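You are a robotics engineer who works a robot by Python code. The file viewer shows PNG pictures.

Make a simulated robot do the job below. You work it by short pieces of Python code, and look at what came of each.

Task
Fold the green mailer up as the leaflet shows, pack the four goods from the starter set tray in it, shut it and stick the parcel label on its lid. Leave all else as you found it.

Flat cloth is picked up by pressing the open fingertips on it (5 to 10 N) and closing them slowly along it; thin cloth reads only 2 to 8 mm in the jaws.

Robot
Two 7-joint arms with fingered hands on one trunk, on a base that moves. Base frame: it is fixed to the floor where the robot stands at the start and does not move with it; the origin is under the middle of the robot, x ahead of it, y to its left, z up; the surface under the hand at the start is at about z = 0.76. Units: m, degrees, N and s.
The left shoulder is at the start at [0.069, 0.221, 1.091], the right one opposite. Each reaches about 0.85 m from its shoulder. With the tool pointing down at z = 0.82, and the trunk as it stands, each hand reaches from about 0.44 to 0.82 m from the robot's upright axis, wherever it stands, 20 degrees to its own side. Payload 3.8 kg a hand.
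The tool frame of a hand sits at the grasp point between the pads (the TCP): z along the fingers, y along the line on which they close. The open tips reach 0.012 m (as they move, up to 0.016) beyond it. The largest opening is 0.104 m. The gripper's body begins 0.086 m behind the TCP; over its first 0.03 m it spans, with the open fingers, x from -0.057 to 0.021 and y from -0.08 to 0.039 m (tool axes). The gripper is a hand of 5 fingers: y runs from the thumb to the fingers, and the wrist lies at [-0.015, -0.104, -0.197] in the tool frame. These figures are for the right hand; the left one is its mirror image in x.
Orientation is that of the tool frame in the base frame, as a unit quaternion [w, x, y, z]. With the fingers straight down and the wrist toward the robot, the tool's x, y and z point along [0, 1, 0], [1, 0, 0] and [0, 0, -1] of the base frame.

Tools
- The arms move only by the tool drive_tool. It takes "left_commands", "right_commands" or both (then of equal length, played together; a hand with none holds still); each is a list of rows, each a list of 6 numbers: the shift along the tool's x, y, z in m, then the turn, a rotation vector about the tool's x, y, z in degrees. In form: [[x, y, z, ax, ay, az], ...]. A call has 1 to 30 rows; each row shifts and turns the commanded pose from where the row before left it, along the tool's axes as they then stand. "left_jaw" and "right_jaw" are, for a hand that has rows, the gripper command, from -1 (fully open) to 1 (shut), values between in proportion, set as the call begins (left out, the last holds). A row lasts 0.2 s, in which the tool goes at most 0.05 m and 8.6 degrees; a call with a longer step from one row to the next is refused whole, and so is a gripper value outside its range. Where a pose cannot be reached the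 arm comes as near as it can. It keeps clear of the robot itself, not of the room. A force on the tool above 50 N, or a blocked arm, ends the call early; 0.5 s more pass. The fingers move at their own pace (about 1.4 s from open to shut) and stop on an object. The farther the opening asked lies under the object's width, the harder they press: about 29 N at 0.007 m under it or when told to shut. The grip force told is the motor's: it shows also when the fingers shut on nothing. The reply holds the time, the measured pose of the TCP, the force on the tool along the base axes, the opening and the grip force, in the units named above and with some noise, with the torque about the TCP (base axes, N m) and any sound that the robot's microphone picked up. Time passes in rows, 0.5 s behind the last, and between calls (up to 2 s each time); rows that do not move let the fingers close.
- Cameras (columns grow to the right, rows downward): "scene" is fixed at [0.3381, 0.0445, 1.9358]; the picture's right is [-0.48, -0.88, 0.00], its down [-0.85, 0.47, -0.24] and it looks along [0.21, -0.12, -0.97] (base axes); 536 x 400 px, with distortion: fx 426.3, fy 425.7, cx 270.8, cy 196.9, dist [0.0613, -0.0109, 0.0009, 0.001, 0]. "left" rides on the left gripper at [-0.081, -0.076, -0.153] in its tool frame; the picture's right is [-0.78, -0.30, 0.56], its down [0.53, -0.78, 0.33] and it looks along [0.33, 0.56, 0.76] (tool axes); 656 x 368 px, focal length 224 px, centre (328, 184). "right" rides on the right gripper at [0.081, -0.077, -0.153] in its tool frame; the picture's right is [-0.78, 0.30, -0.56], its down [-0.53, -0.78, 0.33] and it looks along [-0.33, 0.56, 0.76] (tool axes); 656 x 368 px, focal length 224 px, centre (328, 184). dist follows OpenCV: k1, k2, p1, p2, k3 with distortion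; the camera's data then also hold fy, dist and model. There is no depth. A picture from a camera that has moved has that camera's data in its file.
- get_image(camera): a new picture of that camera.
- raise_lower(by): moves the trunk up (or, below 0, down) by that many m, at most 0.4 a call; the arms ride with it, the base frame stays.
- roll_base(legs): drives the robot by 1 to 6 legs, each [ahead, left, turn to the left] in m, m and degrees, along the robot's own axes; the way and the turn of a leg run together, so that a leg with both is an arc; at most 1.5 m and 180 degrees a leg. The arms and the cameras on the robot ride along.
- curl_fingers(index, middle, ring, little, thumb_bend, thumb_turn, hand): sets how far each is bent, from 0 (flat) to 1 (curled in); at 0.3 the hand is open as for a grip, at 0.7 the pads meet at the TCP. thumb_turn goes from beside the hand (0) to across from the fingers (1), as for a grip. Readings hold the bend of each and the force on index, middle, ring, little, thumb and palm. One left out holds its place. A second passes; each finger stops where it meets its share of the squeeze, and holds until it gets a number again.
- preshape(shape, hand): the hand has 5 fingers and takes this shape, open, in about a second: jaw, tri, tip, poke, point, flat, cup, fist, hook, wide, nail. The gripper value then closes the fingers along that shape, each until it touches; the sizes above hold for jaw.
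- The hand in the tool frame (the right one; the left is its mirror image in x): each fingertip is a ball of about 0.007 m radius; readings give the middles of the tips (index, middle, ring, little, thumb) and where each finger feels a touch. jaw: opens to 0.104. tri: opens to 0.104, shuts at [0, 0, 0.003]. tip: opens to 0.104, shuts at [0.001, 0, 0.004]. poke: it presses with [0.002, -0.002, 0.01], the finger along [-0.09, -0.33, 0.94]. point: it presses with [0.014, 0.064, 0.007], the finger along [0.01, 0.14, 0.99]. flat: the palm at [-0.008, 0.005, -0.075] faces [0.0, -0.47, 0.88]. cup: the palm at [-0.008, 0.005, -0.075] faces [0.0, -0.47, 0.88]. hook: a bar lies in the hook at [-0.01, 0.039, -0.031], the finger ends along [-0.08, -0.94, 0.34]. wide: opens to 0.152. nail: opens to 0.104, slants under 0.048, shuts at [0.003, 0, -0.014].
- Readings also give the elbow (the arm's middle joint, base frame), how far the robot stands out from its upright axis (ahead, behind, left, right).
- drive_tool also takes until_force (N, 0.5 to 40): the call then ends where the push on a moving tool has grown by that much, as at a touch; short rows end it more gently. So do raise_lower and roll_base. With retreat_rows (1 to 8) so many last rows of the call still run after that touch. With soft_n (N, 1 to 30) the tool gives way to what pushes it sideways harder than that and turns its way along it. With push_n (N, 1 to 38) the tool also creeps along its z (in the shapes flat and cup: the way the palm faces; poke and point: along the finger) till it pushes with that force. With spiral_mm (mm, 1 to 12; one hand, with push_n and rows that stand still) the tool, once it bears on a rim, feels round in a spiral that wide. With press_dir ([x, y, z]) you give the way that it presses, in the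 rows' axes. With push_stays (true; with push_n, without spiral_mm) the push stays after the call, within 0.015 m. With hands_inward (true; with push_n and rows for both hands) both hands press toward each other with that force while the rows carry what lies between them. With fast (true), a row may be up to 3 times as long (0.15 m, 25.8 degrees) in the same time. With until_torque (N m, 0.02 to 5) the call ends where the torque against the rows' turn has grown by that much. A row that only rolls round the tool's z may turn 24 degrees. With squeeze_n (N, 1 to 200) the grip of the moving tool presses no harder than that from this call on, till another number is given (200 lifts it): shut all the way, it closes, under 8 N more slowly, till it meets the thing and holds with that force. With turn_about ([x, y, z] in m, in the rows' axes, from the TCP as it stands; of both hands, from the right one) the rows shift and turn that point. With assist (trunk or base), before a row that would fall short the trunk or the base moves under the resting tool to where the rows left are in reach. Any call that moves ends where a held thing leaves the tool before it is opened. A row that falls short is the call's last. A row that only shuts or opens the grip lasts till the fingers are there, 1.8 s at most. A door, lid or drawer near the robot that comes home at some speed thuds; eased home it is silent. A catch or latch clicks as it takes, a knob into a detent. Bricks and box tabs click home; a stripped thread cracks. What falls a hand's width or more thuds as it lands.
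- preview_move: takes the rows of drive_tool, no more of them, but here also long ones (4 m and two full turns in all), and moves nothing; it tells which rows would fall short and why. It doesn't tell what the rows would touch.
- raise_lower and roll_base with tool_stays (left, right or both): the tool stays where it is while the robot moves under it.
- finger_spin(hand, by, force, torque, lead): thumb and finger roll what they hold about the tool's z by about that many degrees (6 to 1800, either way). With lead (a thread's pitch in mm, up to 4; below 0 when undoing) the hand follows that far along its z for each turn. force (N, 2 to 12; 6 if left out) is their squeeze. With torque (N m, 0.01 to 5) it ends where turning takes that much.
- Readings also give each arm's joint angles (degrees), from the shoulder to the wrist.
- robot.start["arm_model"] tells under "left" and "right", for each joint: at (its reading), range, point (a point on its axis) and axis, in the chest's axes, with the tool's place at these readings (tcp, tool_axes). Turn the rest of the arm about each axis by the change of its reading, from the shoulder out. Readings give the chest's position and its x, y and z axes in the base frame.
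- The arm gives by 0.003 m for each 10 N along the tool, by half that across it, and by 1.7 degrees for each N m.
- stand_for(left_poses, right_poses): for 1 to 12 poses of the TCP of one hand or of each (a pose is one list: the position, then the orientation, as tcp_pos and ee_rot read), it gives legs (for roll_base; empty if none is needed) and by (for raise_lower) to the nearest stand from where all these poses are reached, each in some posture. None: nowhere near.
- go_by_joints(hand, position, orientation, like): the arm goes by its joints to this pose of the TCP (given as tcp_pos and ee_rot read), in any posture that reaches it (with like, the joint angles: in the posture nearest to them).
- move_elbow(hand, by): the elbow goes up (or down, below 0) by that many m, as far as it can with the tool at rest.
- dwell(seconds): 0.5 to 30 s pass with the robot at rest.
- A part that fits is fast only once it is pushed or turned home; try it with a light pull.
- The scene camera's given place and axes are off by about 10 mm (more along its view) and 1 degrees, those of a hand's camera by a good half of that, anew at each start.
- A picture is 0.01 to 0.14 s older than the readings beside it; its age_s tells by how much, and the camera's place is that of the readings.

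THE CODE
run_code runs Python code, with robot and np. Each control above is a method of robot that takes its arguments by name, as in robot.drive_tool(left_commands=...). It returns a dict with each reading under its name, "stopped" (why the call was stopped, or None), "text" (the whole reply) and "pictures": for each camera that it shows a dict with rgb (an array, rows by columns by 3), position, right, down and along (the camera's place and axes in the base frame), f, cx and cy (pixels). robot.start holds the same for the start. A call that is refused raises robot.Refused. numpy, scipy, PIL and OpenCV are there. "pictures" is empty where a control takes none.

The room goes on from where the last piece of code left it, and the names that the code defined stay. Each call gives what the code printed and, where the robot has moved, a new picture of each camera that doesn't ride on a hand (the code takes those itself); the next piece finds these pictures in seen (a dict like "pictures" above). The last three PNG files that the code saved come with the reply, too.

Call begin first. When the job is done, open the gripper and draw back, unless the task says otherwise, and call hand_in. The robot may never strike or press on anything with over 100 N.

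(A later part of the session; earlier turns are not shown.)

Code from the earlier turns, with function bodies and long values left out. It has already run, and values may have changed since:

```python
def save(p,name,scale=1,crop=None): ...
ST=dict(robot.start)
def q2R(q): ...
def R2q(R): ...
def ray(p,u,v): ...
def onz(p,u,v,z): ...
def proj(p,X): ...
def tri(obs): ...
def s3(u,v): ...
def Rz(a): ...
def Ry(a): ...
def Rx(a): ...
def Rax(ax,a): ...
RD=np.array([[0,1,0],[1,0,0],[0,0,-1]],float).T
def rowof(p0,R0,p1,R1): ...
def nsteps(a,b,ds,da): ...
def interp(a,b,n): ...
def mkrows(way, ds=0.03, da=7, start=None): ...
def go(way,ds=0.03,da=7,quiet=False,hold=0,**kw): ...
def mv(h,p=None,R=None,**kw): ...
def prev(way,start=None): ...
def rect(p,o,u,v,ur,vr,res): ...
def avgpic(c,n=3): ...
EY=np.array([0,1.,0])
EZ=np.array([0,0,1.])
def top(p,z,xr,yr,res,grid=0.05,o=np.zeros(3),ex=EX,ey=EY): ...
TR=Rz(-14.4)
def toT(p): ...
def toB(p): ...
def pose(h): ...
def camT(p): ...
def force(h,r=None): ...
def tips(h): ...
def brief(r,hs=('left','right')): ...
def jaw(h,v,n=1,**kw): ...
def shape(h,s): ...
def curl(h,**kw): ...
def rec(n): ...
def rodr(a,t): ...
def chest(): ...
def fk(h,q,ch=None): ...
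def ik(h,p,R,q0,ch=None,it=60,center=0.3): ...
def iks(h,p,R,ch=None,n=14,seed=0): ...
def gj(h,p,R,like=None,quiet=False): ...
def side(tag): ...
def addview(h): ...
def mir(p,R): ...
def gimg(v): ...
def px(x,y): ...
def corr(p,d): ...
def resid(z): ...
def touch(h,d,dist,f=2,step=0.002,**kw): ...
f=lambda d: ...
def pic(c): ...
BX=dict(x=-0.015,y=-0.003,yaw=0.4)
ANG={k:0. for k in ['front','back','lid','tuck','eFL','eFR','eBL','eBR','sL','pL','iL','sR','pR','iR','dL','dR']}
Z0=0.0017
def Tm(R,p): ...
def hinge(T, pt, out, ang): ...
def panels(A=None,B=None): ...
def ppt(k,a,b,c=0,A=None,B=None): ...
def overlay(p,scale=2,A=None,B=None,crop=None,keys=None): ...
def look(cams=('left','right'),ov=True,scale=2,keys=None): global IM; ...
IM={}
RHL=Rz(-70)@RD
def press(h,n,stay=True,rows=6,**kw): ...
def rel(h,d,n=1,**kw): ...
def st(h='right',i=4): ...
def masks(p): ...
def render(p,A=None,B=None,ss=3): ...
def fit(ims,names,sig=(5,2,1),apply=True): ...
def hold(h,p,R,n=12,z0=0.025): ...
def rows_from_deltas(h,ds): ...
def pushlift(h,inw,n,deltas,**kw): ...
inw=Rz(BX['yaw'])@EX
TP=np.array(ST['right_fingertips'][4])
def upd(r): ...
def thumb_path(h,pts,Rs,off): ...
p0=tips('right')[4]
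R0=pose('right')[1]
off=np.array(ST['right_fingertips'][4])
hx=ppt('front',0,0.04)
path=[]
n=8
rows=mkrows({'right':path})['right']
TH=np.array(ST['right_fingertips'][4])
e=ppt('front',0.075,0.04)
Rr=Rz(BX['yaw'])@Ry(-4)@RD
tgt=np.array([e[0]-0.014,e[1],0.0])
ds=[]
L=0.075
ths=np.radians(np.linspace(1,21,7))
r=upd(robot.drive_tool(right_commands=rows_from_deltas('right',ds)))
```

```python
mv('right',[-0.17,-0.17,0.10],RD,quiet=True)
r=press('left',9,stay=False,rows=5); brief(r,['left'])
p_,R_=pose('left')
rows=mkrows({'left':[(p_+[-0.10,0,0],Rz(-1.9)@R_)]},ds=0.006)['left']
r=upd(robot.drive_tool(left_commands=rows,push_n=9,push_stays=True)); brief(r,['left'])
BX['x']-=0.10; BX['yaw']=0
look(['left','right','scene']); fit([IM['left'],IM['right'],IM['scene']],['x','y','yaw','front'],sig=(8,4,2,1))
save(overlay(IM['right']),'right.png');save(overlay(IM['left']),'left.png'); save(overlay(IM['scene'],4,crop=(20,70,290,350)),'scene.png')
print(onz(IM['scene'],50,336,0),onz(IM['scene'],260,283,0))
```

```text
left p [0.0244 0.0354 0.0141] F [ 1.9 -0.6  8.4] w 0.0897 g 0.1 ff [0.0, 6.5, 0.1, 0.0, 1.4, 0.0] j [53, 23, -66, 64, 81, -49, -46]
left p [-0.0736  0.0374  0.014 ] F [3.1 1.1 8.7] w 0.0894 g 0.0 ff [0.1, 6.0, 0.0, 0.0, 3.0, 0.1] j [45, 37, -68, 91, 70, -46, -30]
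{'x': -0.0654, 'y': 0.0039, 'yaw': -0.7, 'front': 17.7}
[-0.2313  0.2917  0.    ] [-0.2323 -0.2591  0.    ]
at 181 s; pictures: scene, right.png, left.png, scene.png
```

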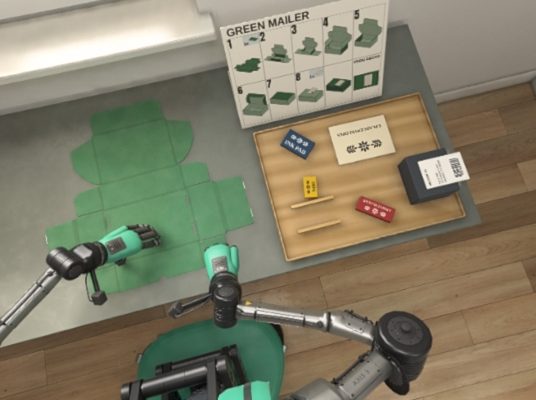

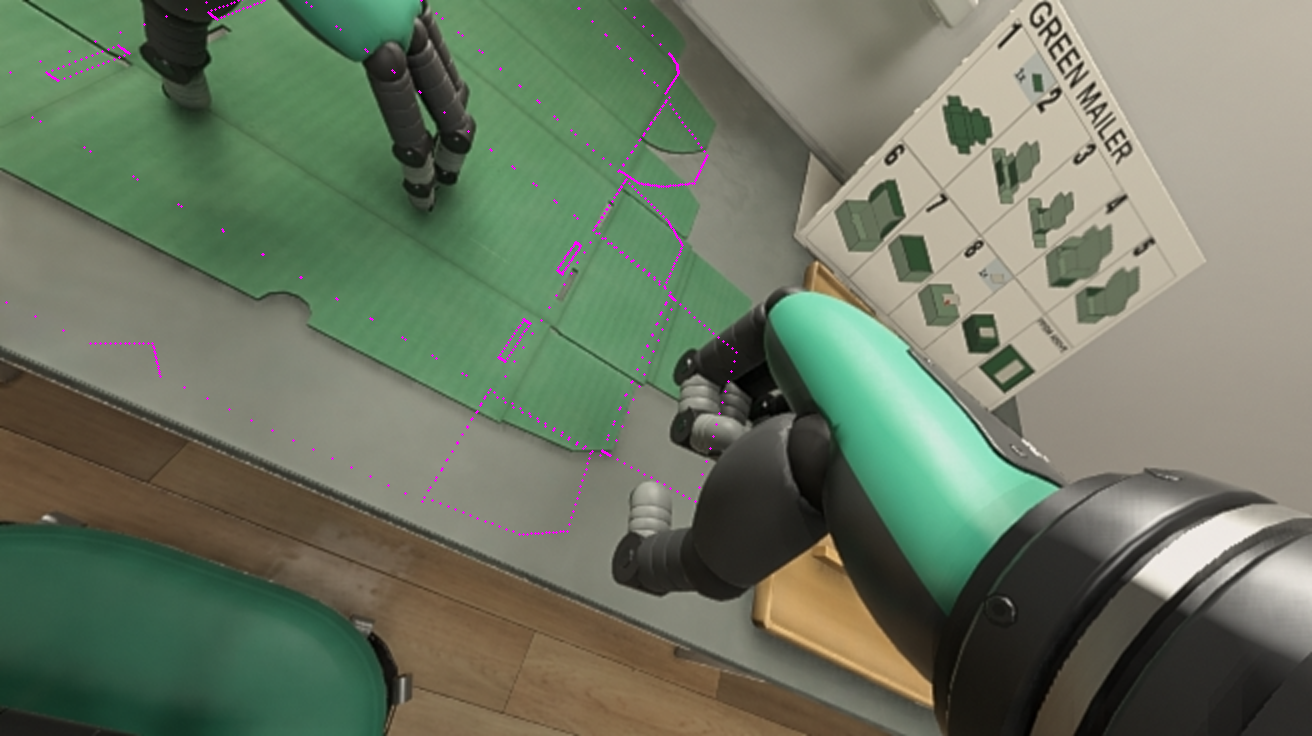

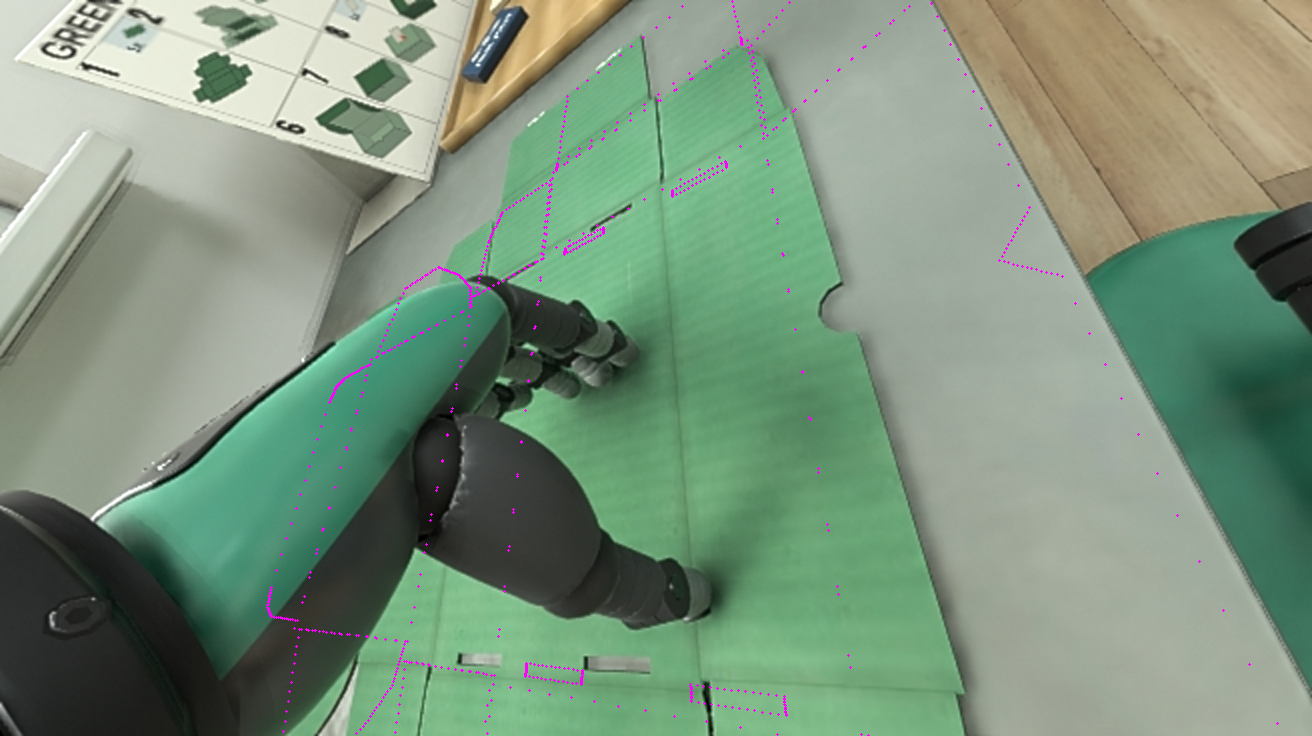

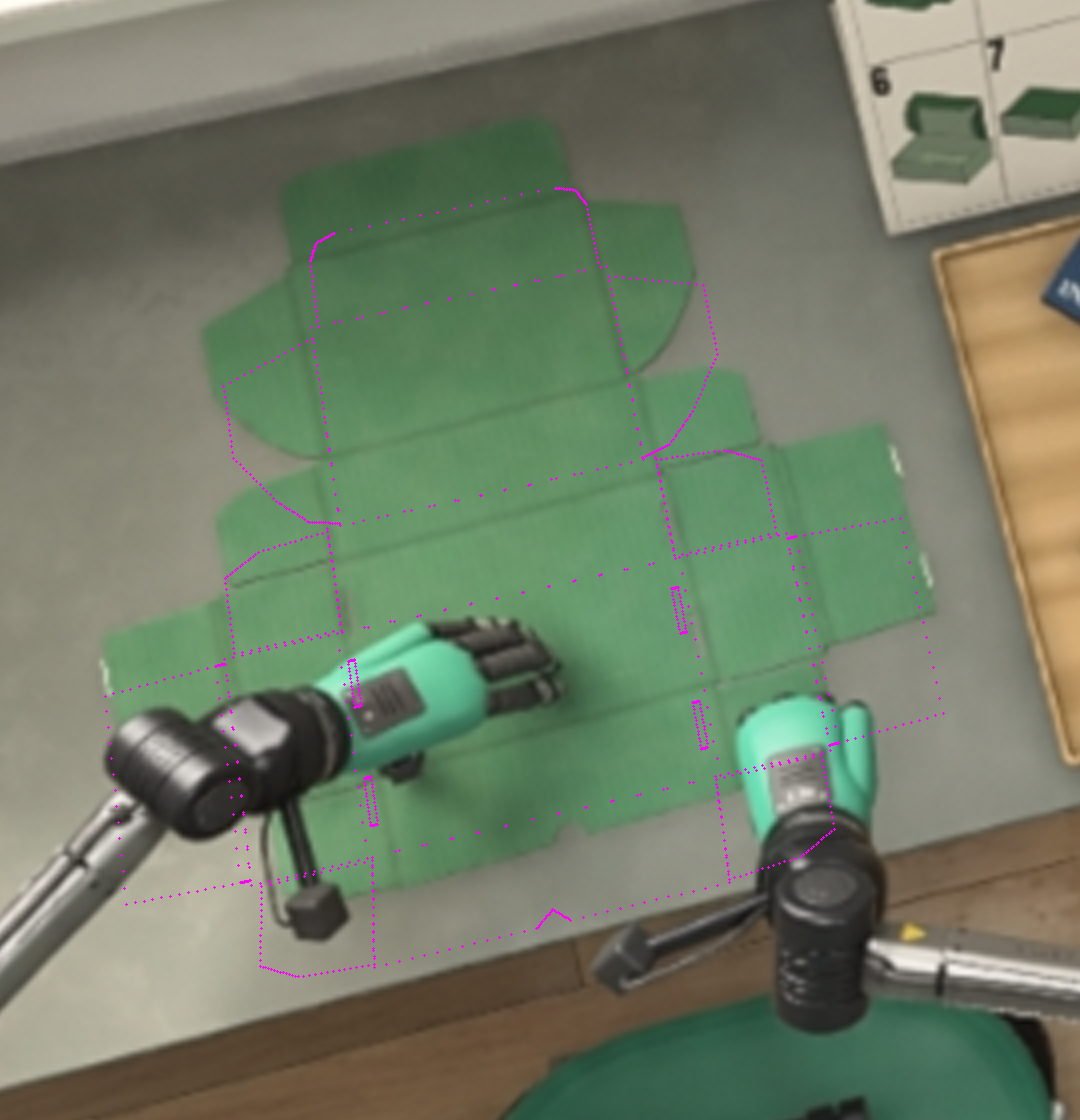

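```python
BX.update(x=-0.010,y=-0.001,yaw=1.9); ANG['front']=3
fit([IM['left'],IM['right'],IM['scene']],['x','y','yaw'])
go({'left':[(pose('left')[0]+[0,0,0.06],None),([-0.1,0.14,0.08],RD)],'right':[(None,None),([-0.1,-0.14,0.08],RD)]},quiet=True)
shape('left','flat'); shape('right','flat'); rec('flat')
go({'left':[([-0.10,0.14,0.015],RD)],'right':[([-0.10,-0.14,0.015],RD)]},quiet=True)
for h in ('left','right'):
    touch(h,[0,0,-1],0.03,2,0.0015); print(tips(h).round(3).tolist(),ST[h+'_touch'])
r=upd(robot.drive_tool(left_commands=[[0]*6]*6,right_commands=[[0]*6]*6,push_n=6,press_dir=[0,0,1])); brief(r)
rows=mkrows({h:[(pose(h)[0]+[-0.03,0,0],None)] for h in ('left','right')},ds=0.005)
r=upd(robot.drive_tool(left_commands=rows['left'],right_commands=rows['right'],push_n=6,press_dir=[0,0,1])); brief(r)
look(['right','scene'])
```

```text
{'x': -0.0119, 'y': -0.0022, 'yaw': 2.3}
flat [0.06, 0.05, 0.04, 0.15, 0.75, 0.24] 0.0958 [[0.0108, 0.0896, -0.0179], [-0.0116, 0.0998, -0.0127], [-0.0332, 0.0928, -0.0194], [-0.0547, 0.0671, -0.0275], [0.0472, 0.0516, -0.0452]]
[[-0.003, 0.128, 0.014], [0.006, 0.151, 0.009], [-0.003, 0.172, 0.014], [-0.027, 0.194, 0.021], [-0.043, 0.1, 0.036]] [None, [0.0111, 0.1063, -0.0146], None, None, None]
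[[-0.004, -0.128, 0.013], [0.009, -0.151, 0.009], [-0.001, -0.172, 0.013], [-0.024, -0.195, 0.024], [-0.043, -0.1, 0.035]] [None, [-0.0107, 0.1073, -0.0148], None, None, None]
left p [-0.0989  0.1375 -0.0161] F [-1.9 -0.2  5.6] w 0.0 g 0.0 ff [0.0, 4.7, 0.1, 0.1, 0.1, 0.1] j [22, 44, -59, 110, 3, -62, 67]
right p [-0.0994 -0.1417 -0.0152] F [-2.2 -1.2  4.8] w 0.0958 g 0.0 ff [0.0, 5.3, 0.0, 0.0, 0.1, 0.1] j [29, 47, -67, 110, 5, -62, 72]
left p [-0.1265  0.1397 -0.0173] F [ 1.5 -0.   5.2] w 0.0 g 0.1 ff [0.0, 5.7, 0.0, 0.0, 0.0, 0.1] j [18, 47, -59, 114, -1, -62, 70]
right p [-0.1259 -0.1409 -0.0152] F [1.5 0.6 7.6] w 0.0958 g 0.0 ff [0.0, 6.8, 0.0, 0.1, 0.0, 0.0] j [26, 49, -68, 114, 1, -63, 75]
at 200 s; pictures: scene, right.png, scene.png
```

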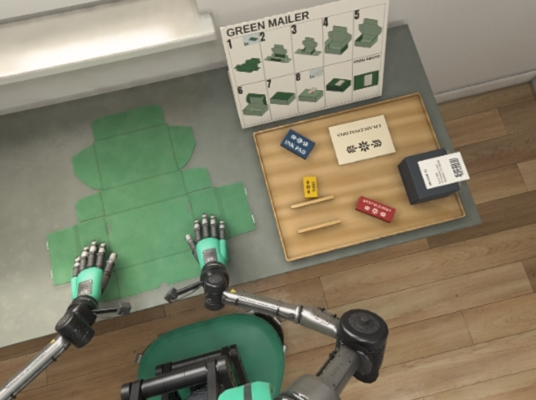

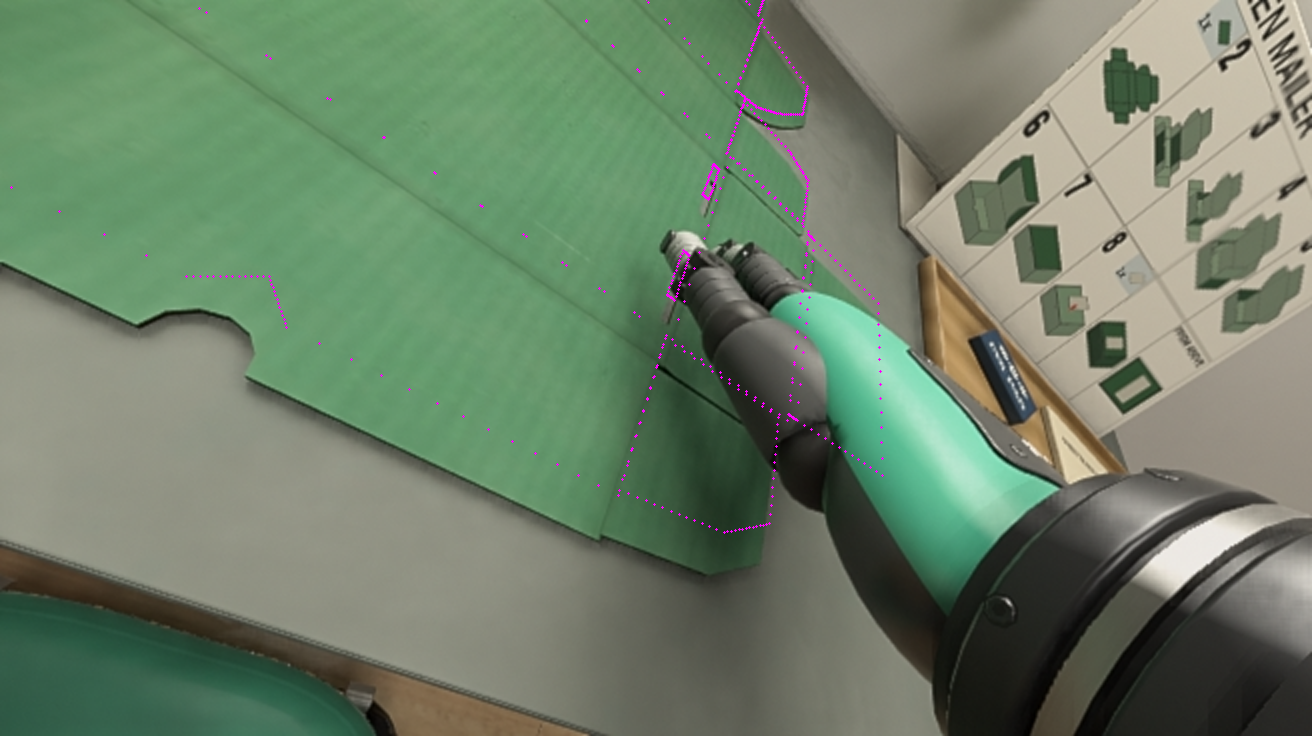

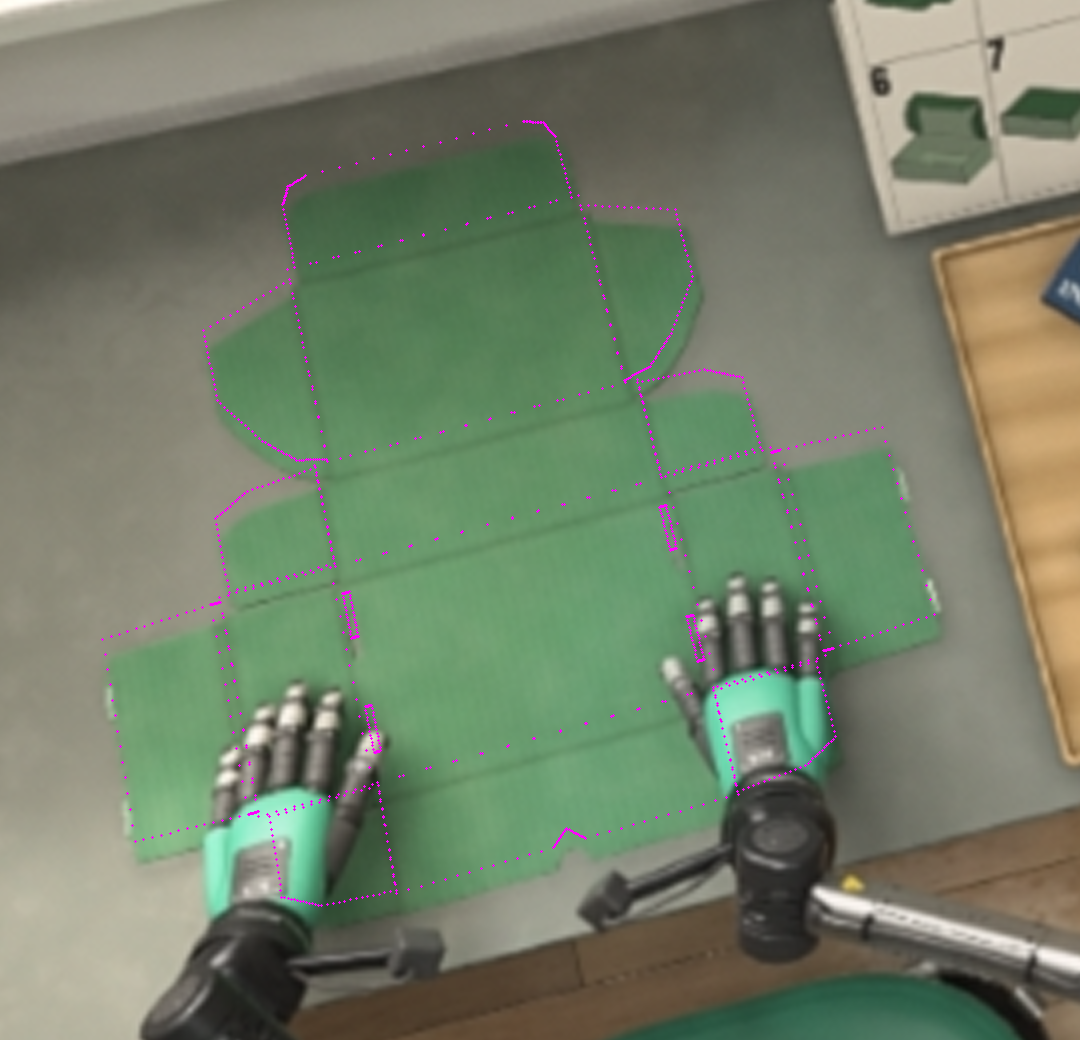

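```python
BX['x']-=0.016
def drag2(dl,dr,n=6):
    rows=mkrows({'left':[(pose('left')[0]+dl,None)],'right':[(pose('right')[0]+dr,None)]},ds=0.006)
    r=upd(robot.drive_tool(left_commands=rows['left'],right_commands=rows['right'],push_n=n,press_dir=[0,0,1])); brief(r)
drag2([-0.078,0,0],[-0.089,0,0])
BX['x']-=0.08; BX['yaw']=0.5
look(['left','right','scene']); fit([IM['left'],IM['right'],IM['scene']],['x','y','yaw'],sig=(8,4,2,1))
def redraw(cams=('left','right','scene')):
    for c in cams:
        save(overlay(IM[c],4,crop=(20,90,300,360)) if c=='scene' else overlay(IM[c]),c+'.png')
redraw(['right','scene'])
```

```text
left p [-0.2049  0.1376 -0.0149] F [ 3.3 -0.1  7.1] w 0.0 g 0.1 ff [0.0, 5.9, 0.0, 0.0, 0.0, 0.0] j [8, 52, -60, 125, -11, -66, 77]
right p [-0.2156 -0.1422 -0.0147] F [ 1.7 -0.1  6. ] w 0.0958 g 0.1 ff [0.0, 5.8, 0.1, 0.1, 0.0, 0.0] j [15, 55, -70, 126, -11, -68, 82]
{'x': -0.0867, 'y': -0.0041, 'yaw': 1.1}
at 204 s; pictures: scene, left.png, right.png, scene.png
```

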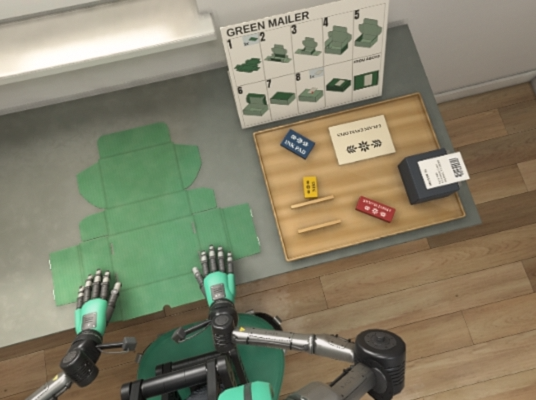

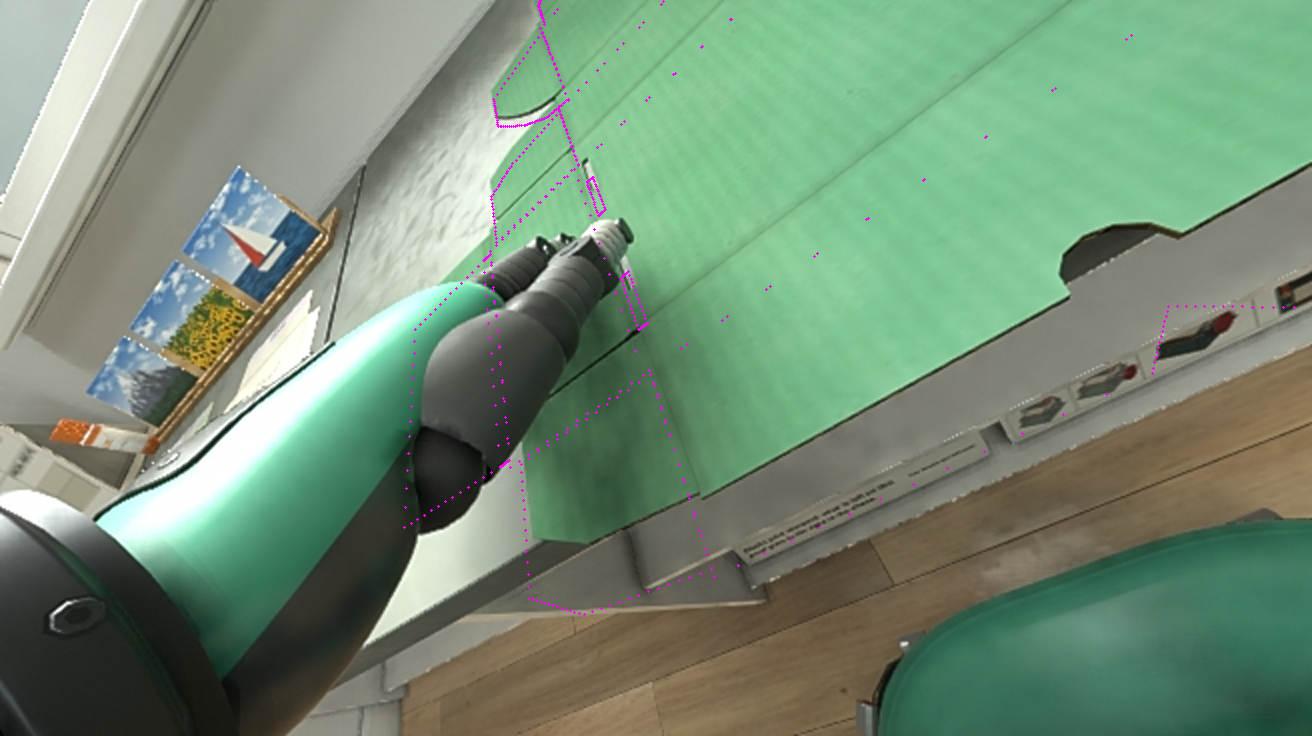

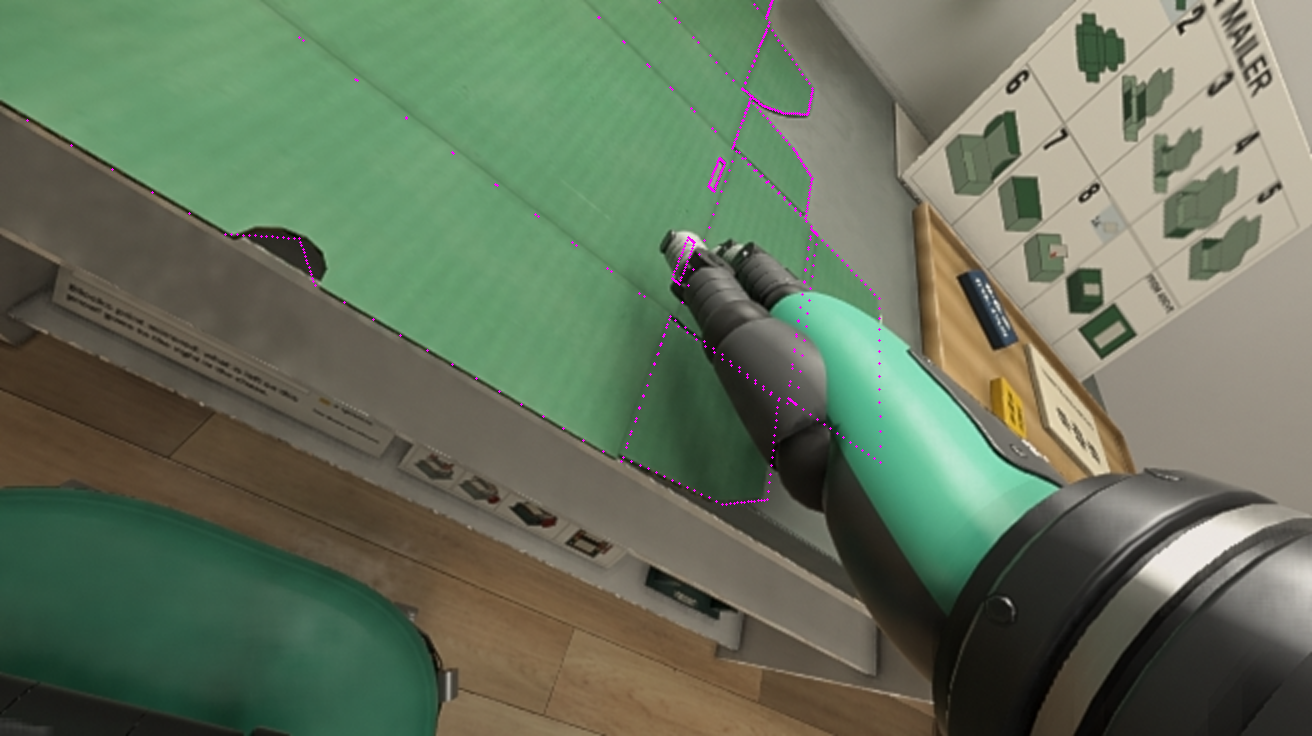

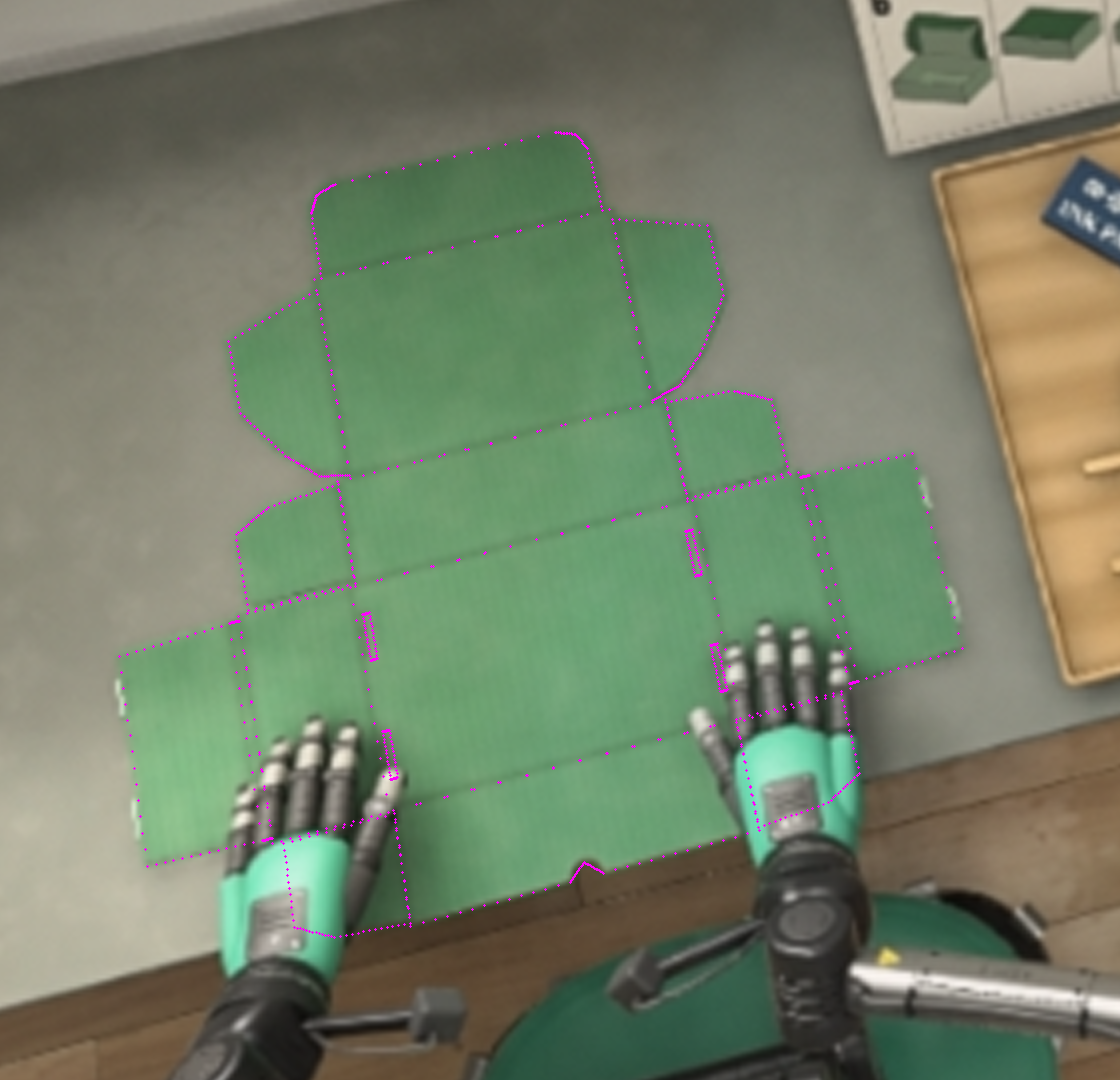

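```python
drag2([-0.026,0,0],[-0.033,0,0])
go({h:[(pose(h)[0]+[0.0,0,0.02],None),(pose(h)[0]+[0.08,0,0.09],None)] for h in ('left','right')},quiet=True)
BX['x']-=0.022
look(['left','right','scene']); fit([IM['left'],IM['right'],IM['scene']],['x','y','yaw','front'],sig=(6,3,1))
redraw(['scene'])
shape('left','jaw'); jaw('left',-0.8)
shape('right','nail'); jaw('right',0.3); curl('right',index=0.97); rec('thumbnail')
TH=np.array(ST['right_fingertips'][4])
```

```text
left p [-0.2305  0.1393 -0.0152] F [1.7 0.  6.4] w 0.0 g 0.1 ff [0.0, 6.5, 0.1, 0.1, 0.0, 0.1] j [4, 54, -61, 128, -15, -67, 79]
right p [-0.2493 -0.141  -0.0154] F [0.5 0.3 5.5] w 0.0958 g 0.1 ff [0.0, 5.1, 0.1, 0.1, 0.0, 0.1] j [11, 57, -71, 130, -16, -69, 85]
{'x': -0.11, 'y': -0.0038, 'yaw': 0.9, 'front': 1.0}
thumbnail [0.87, 0.93, 0.95, 0.96, 0.46, 1.0] 0.0147 [[0.0059, -0.0057, -0.0363], [-0.0091, -0.0046, -0.047], [-0.025, -0.0071, -0.0558], [-0.0358, -0.0085, -0.0619], [0.0011, -0.0253, -0.0146]]
at 214 s; pictures: scene, left.png, right.png, scene.png
```

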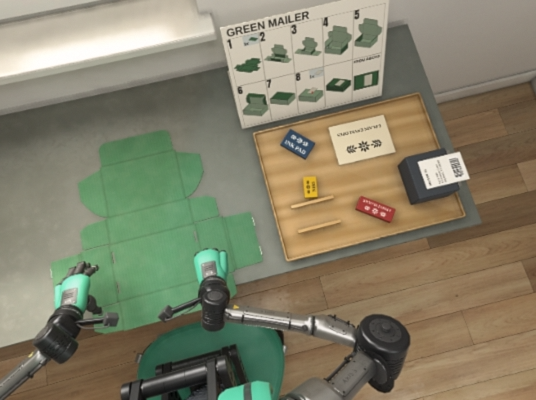

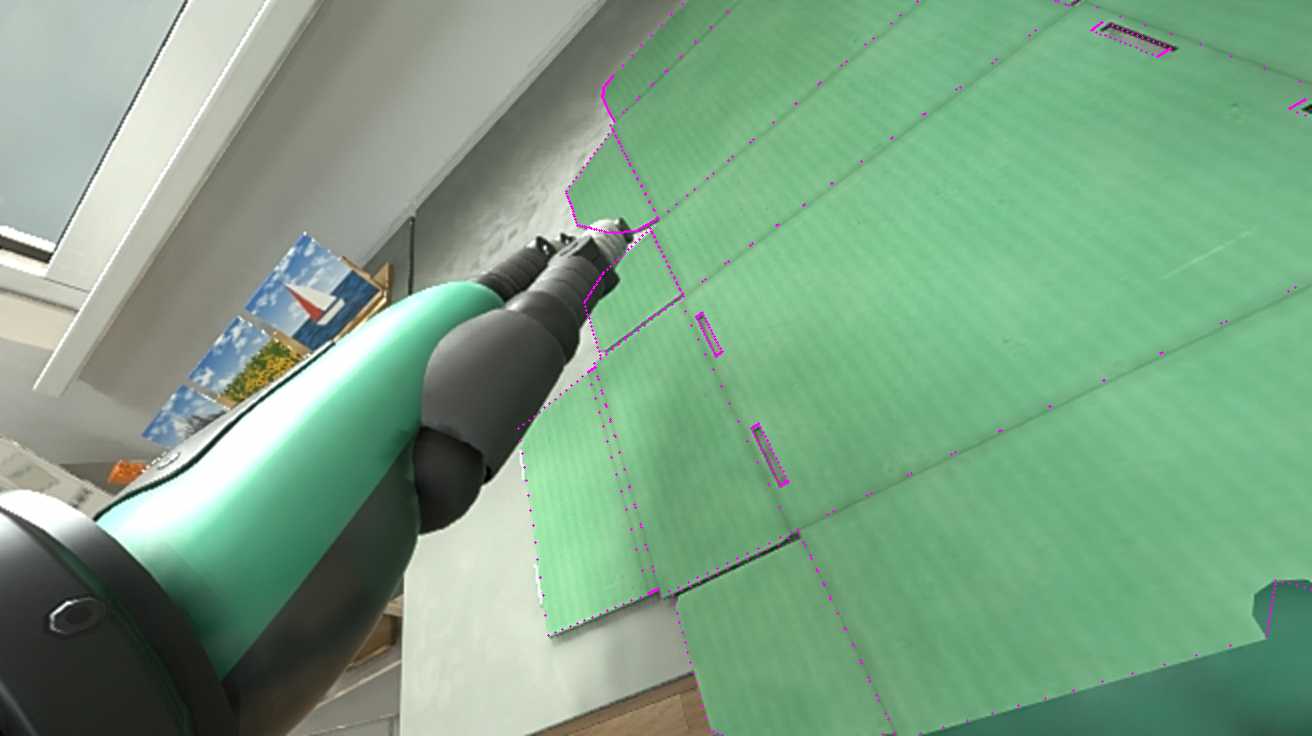

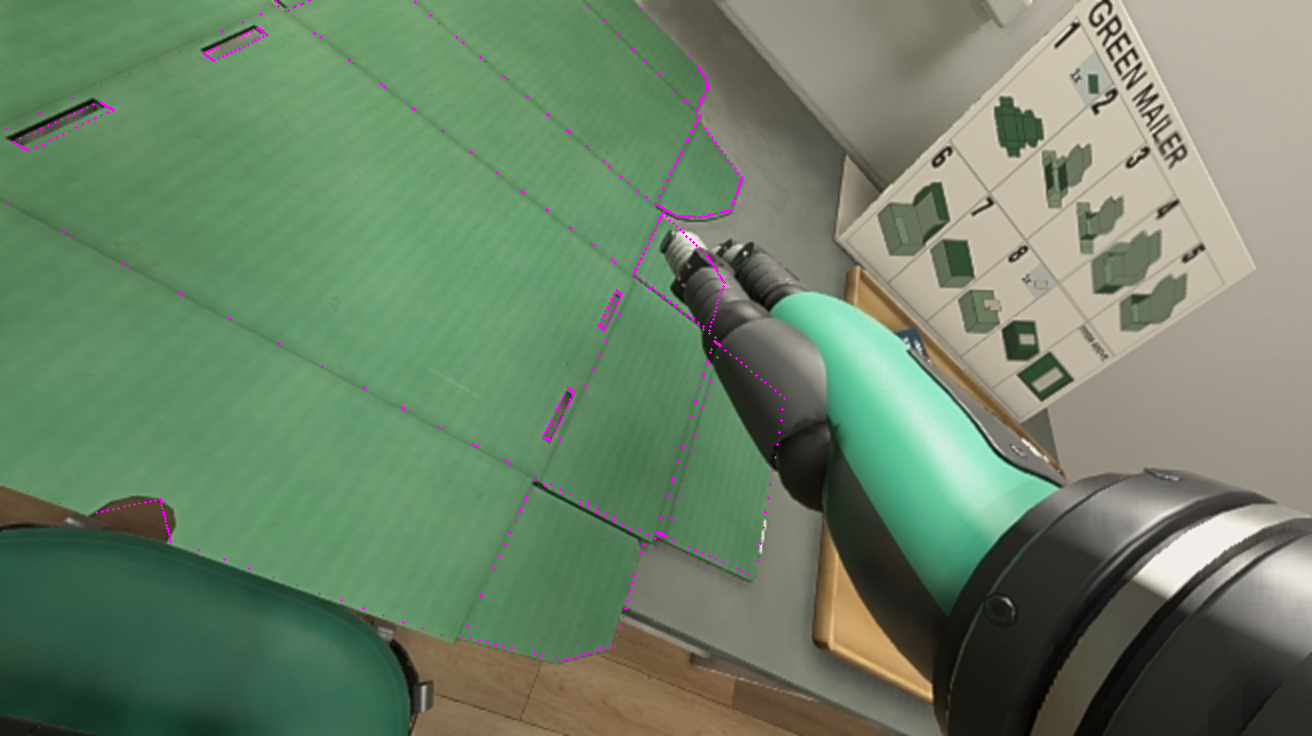

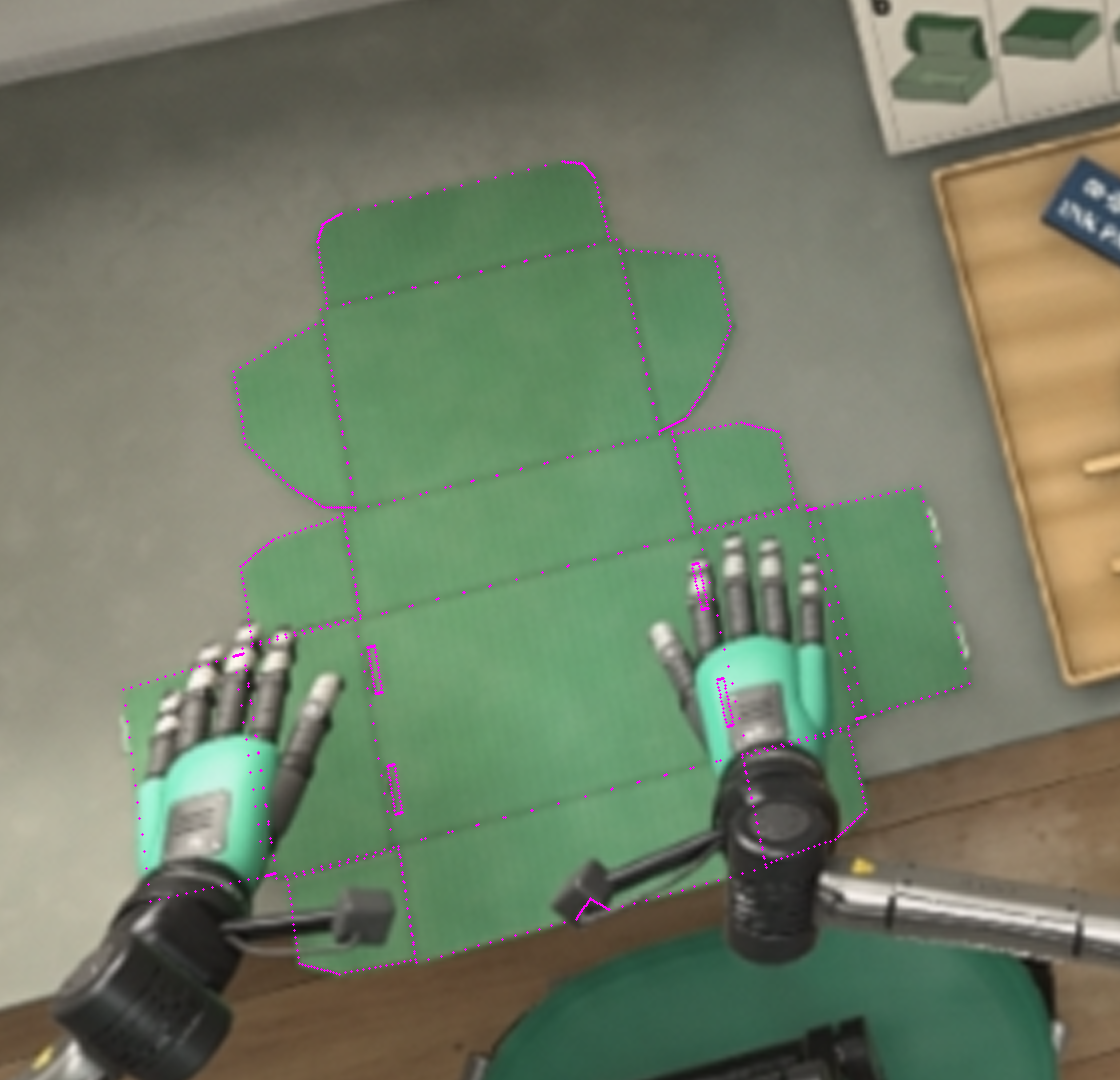

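```python
def bp(x,y,z=0): return np.array([BX['x'],BX['y'],0])+Rz(BX['yaw'])@np.array([x,y,z],float)
def BR(R): return Rz(BX['yaw'])@R
def fw(th,y=-0.075,r=0.064,d=0.0105):
    t=np.radians(th); return bp(-0.077-r*np.cos(t)-d*np.sin(t),y,Z0+r*np.sin(t)-d*np.cos(t))
def Rfw(th):
    s=np.clip(th/110,0,1); return BR(Rz(25*(1-s))@Ry(-22*(1-s))@RD)
def at(p,R,off): return (np.array(p,float)-R@off,R)
go({'left':[(bp(0.035,0.05,0.06),RHL)],'right':[at(fw(0)+[-0.03,-0.02,0.07],Rfw(0),TH)]},quiet=True)
hold('left',bp(0.035,0.05),RHL,12)
w={'right':[at(fw(0)+[-0.028,-0.01,0.03],Rfw(0),TH),at(fw(0)+[-0.028,-0.01,-0.003],Rfw(0),TH),at(fw(0)+[0,0,-0.003],Rfw(0),TH)]}
r=prev(w); assert 'every row is in reach' in r['text']
r=go(w,ds=0.01,until_force=4); st()
look(['right'])
```

```text
left p [-0.0759  0.0471  0.0138] F [-3.5  1.6 11.8] w 0.0927 g 0.0 ff [0.0, 10.7, 0.0, 0.0, 1.1, 0.0] j [44, 39, -68, 92, 70, -45, -30]
every row is in reach
right fingertips at the last pose, as now bent (base frame): [[0.415, 0.226, 0.79], [0.425, 0.214, 0.786], [0.423, 0.197, 0.792], [0.421, 0.185, 0.799], [0.415, 0.222, 0.748]]
right p [-0.2247 -0.0685 -0.0161] F [-0.4 -0.1 -0.3] w 0.0271 g 0.1 ff [0.1, 0.0, 0.0, 0.1, 0.0, 0.1] j [8, 53, -73, 120, -46, -44, 87]
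right tip [-0.2513 -0.0801 -0.0119] F [-0.4 -0.1 -0.3] ff [0.1, 0.0, 0.0, 0.1, 0.0, 0.1] touch None
at 226 s; pictures: scene, right.png
```

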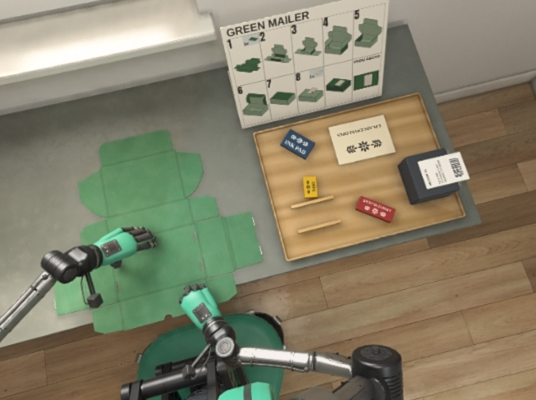

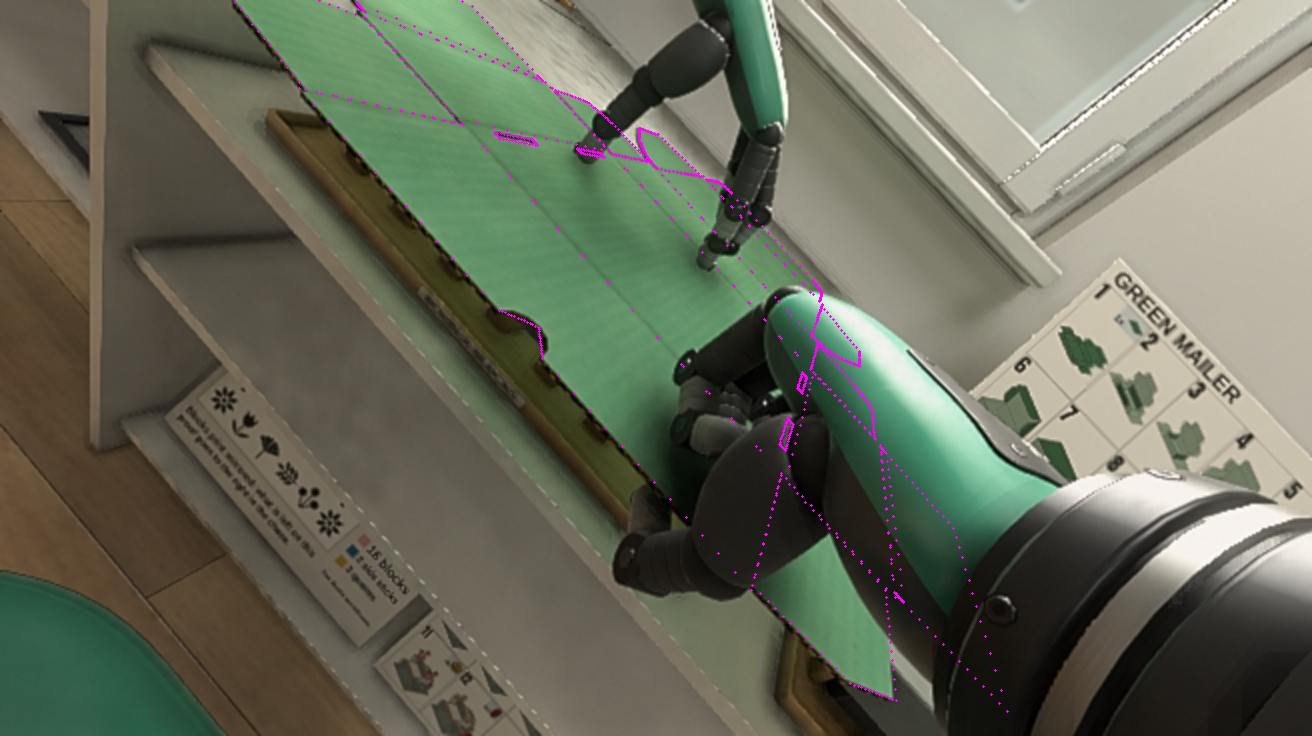

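```python
for a,b in ((0,30),(30,60),(60,90)):
    r=go({'right':[at(fw(t),Rfw(t),TH) for t in np.arange(a+5,b+1,5)]},hold=3,quiet=True); st(); print(TR.T@np.array(ST['right_mean force']),force('left').round(1))
ANG['front']=90
look(['left','right','scene'])
```

```text
right tip [-0.247  -0.0832  0.0237] F [-1.1 -1.6 -1.9] ff [0.0, 0.1, 0.0, 0.1, 3.1, 0.1] touch [None, None, None, None, [0.0016, -0.0235, -0.0192]] 
[-0.9047 -1.1408 -3.37  ] [-2.  -1.3 11.7]
right tip [-0.2312 -0.0811  0.0493] F [-4.  -3.  -3.3] ff [0.0, 0.0, 0.0, 0.1, 5.0, 0.0] touch [None, None, None, None, [0.0008, -0.0241, -0.0179]] 
[-4.9937 -2.7069 -3.12  ] [ 3.1 -1.  13.1]
right tip [-0.199  -0.0808  0.0665] F [-3.5 -2.4 -3.2] ff [0.0, 0.0, 0.0, 0.0, 4.4, 0.1] touch [None, None, None, None, [-0.0004, -0.022, -0.0163]] 
[-3.6635 -3.2636 -2.49  ] [ 3.7 -0.1 11.8]
at 233 s; pictures: scene, left.png, right.png, scene.png
```

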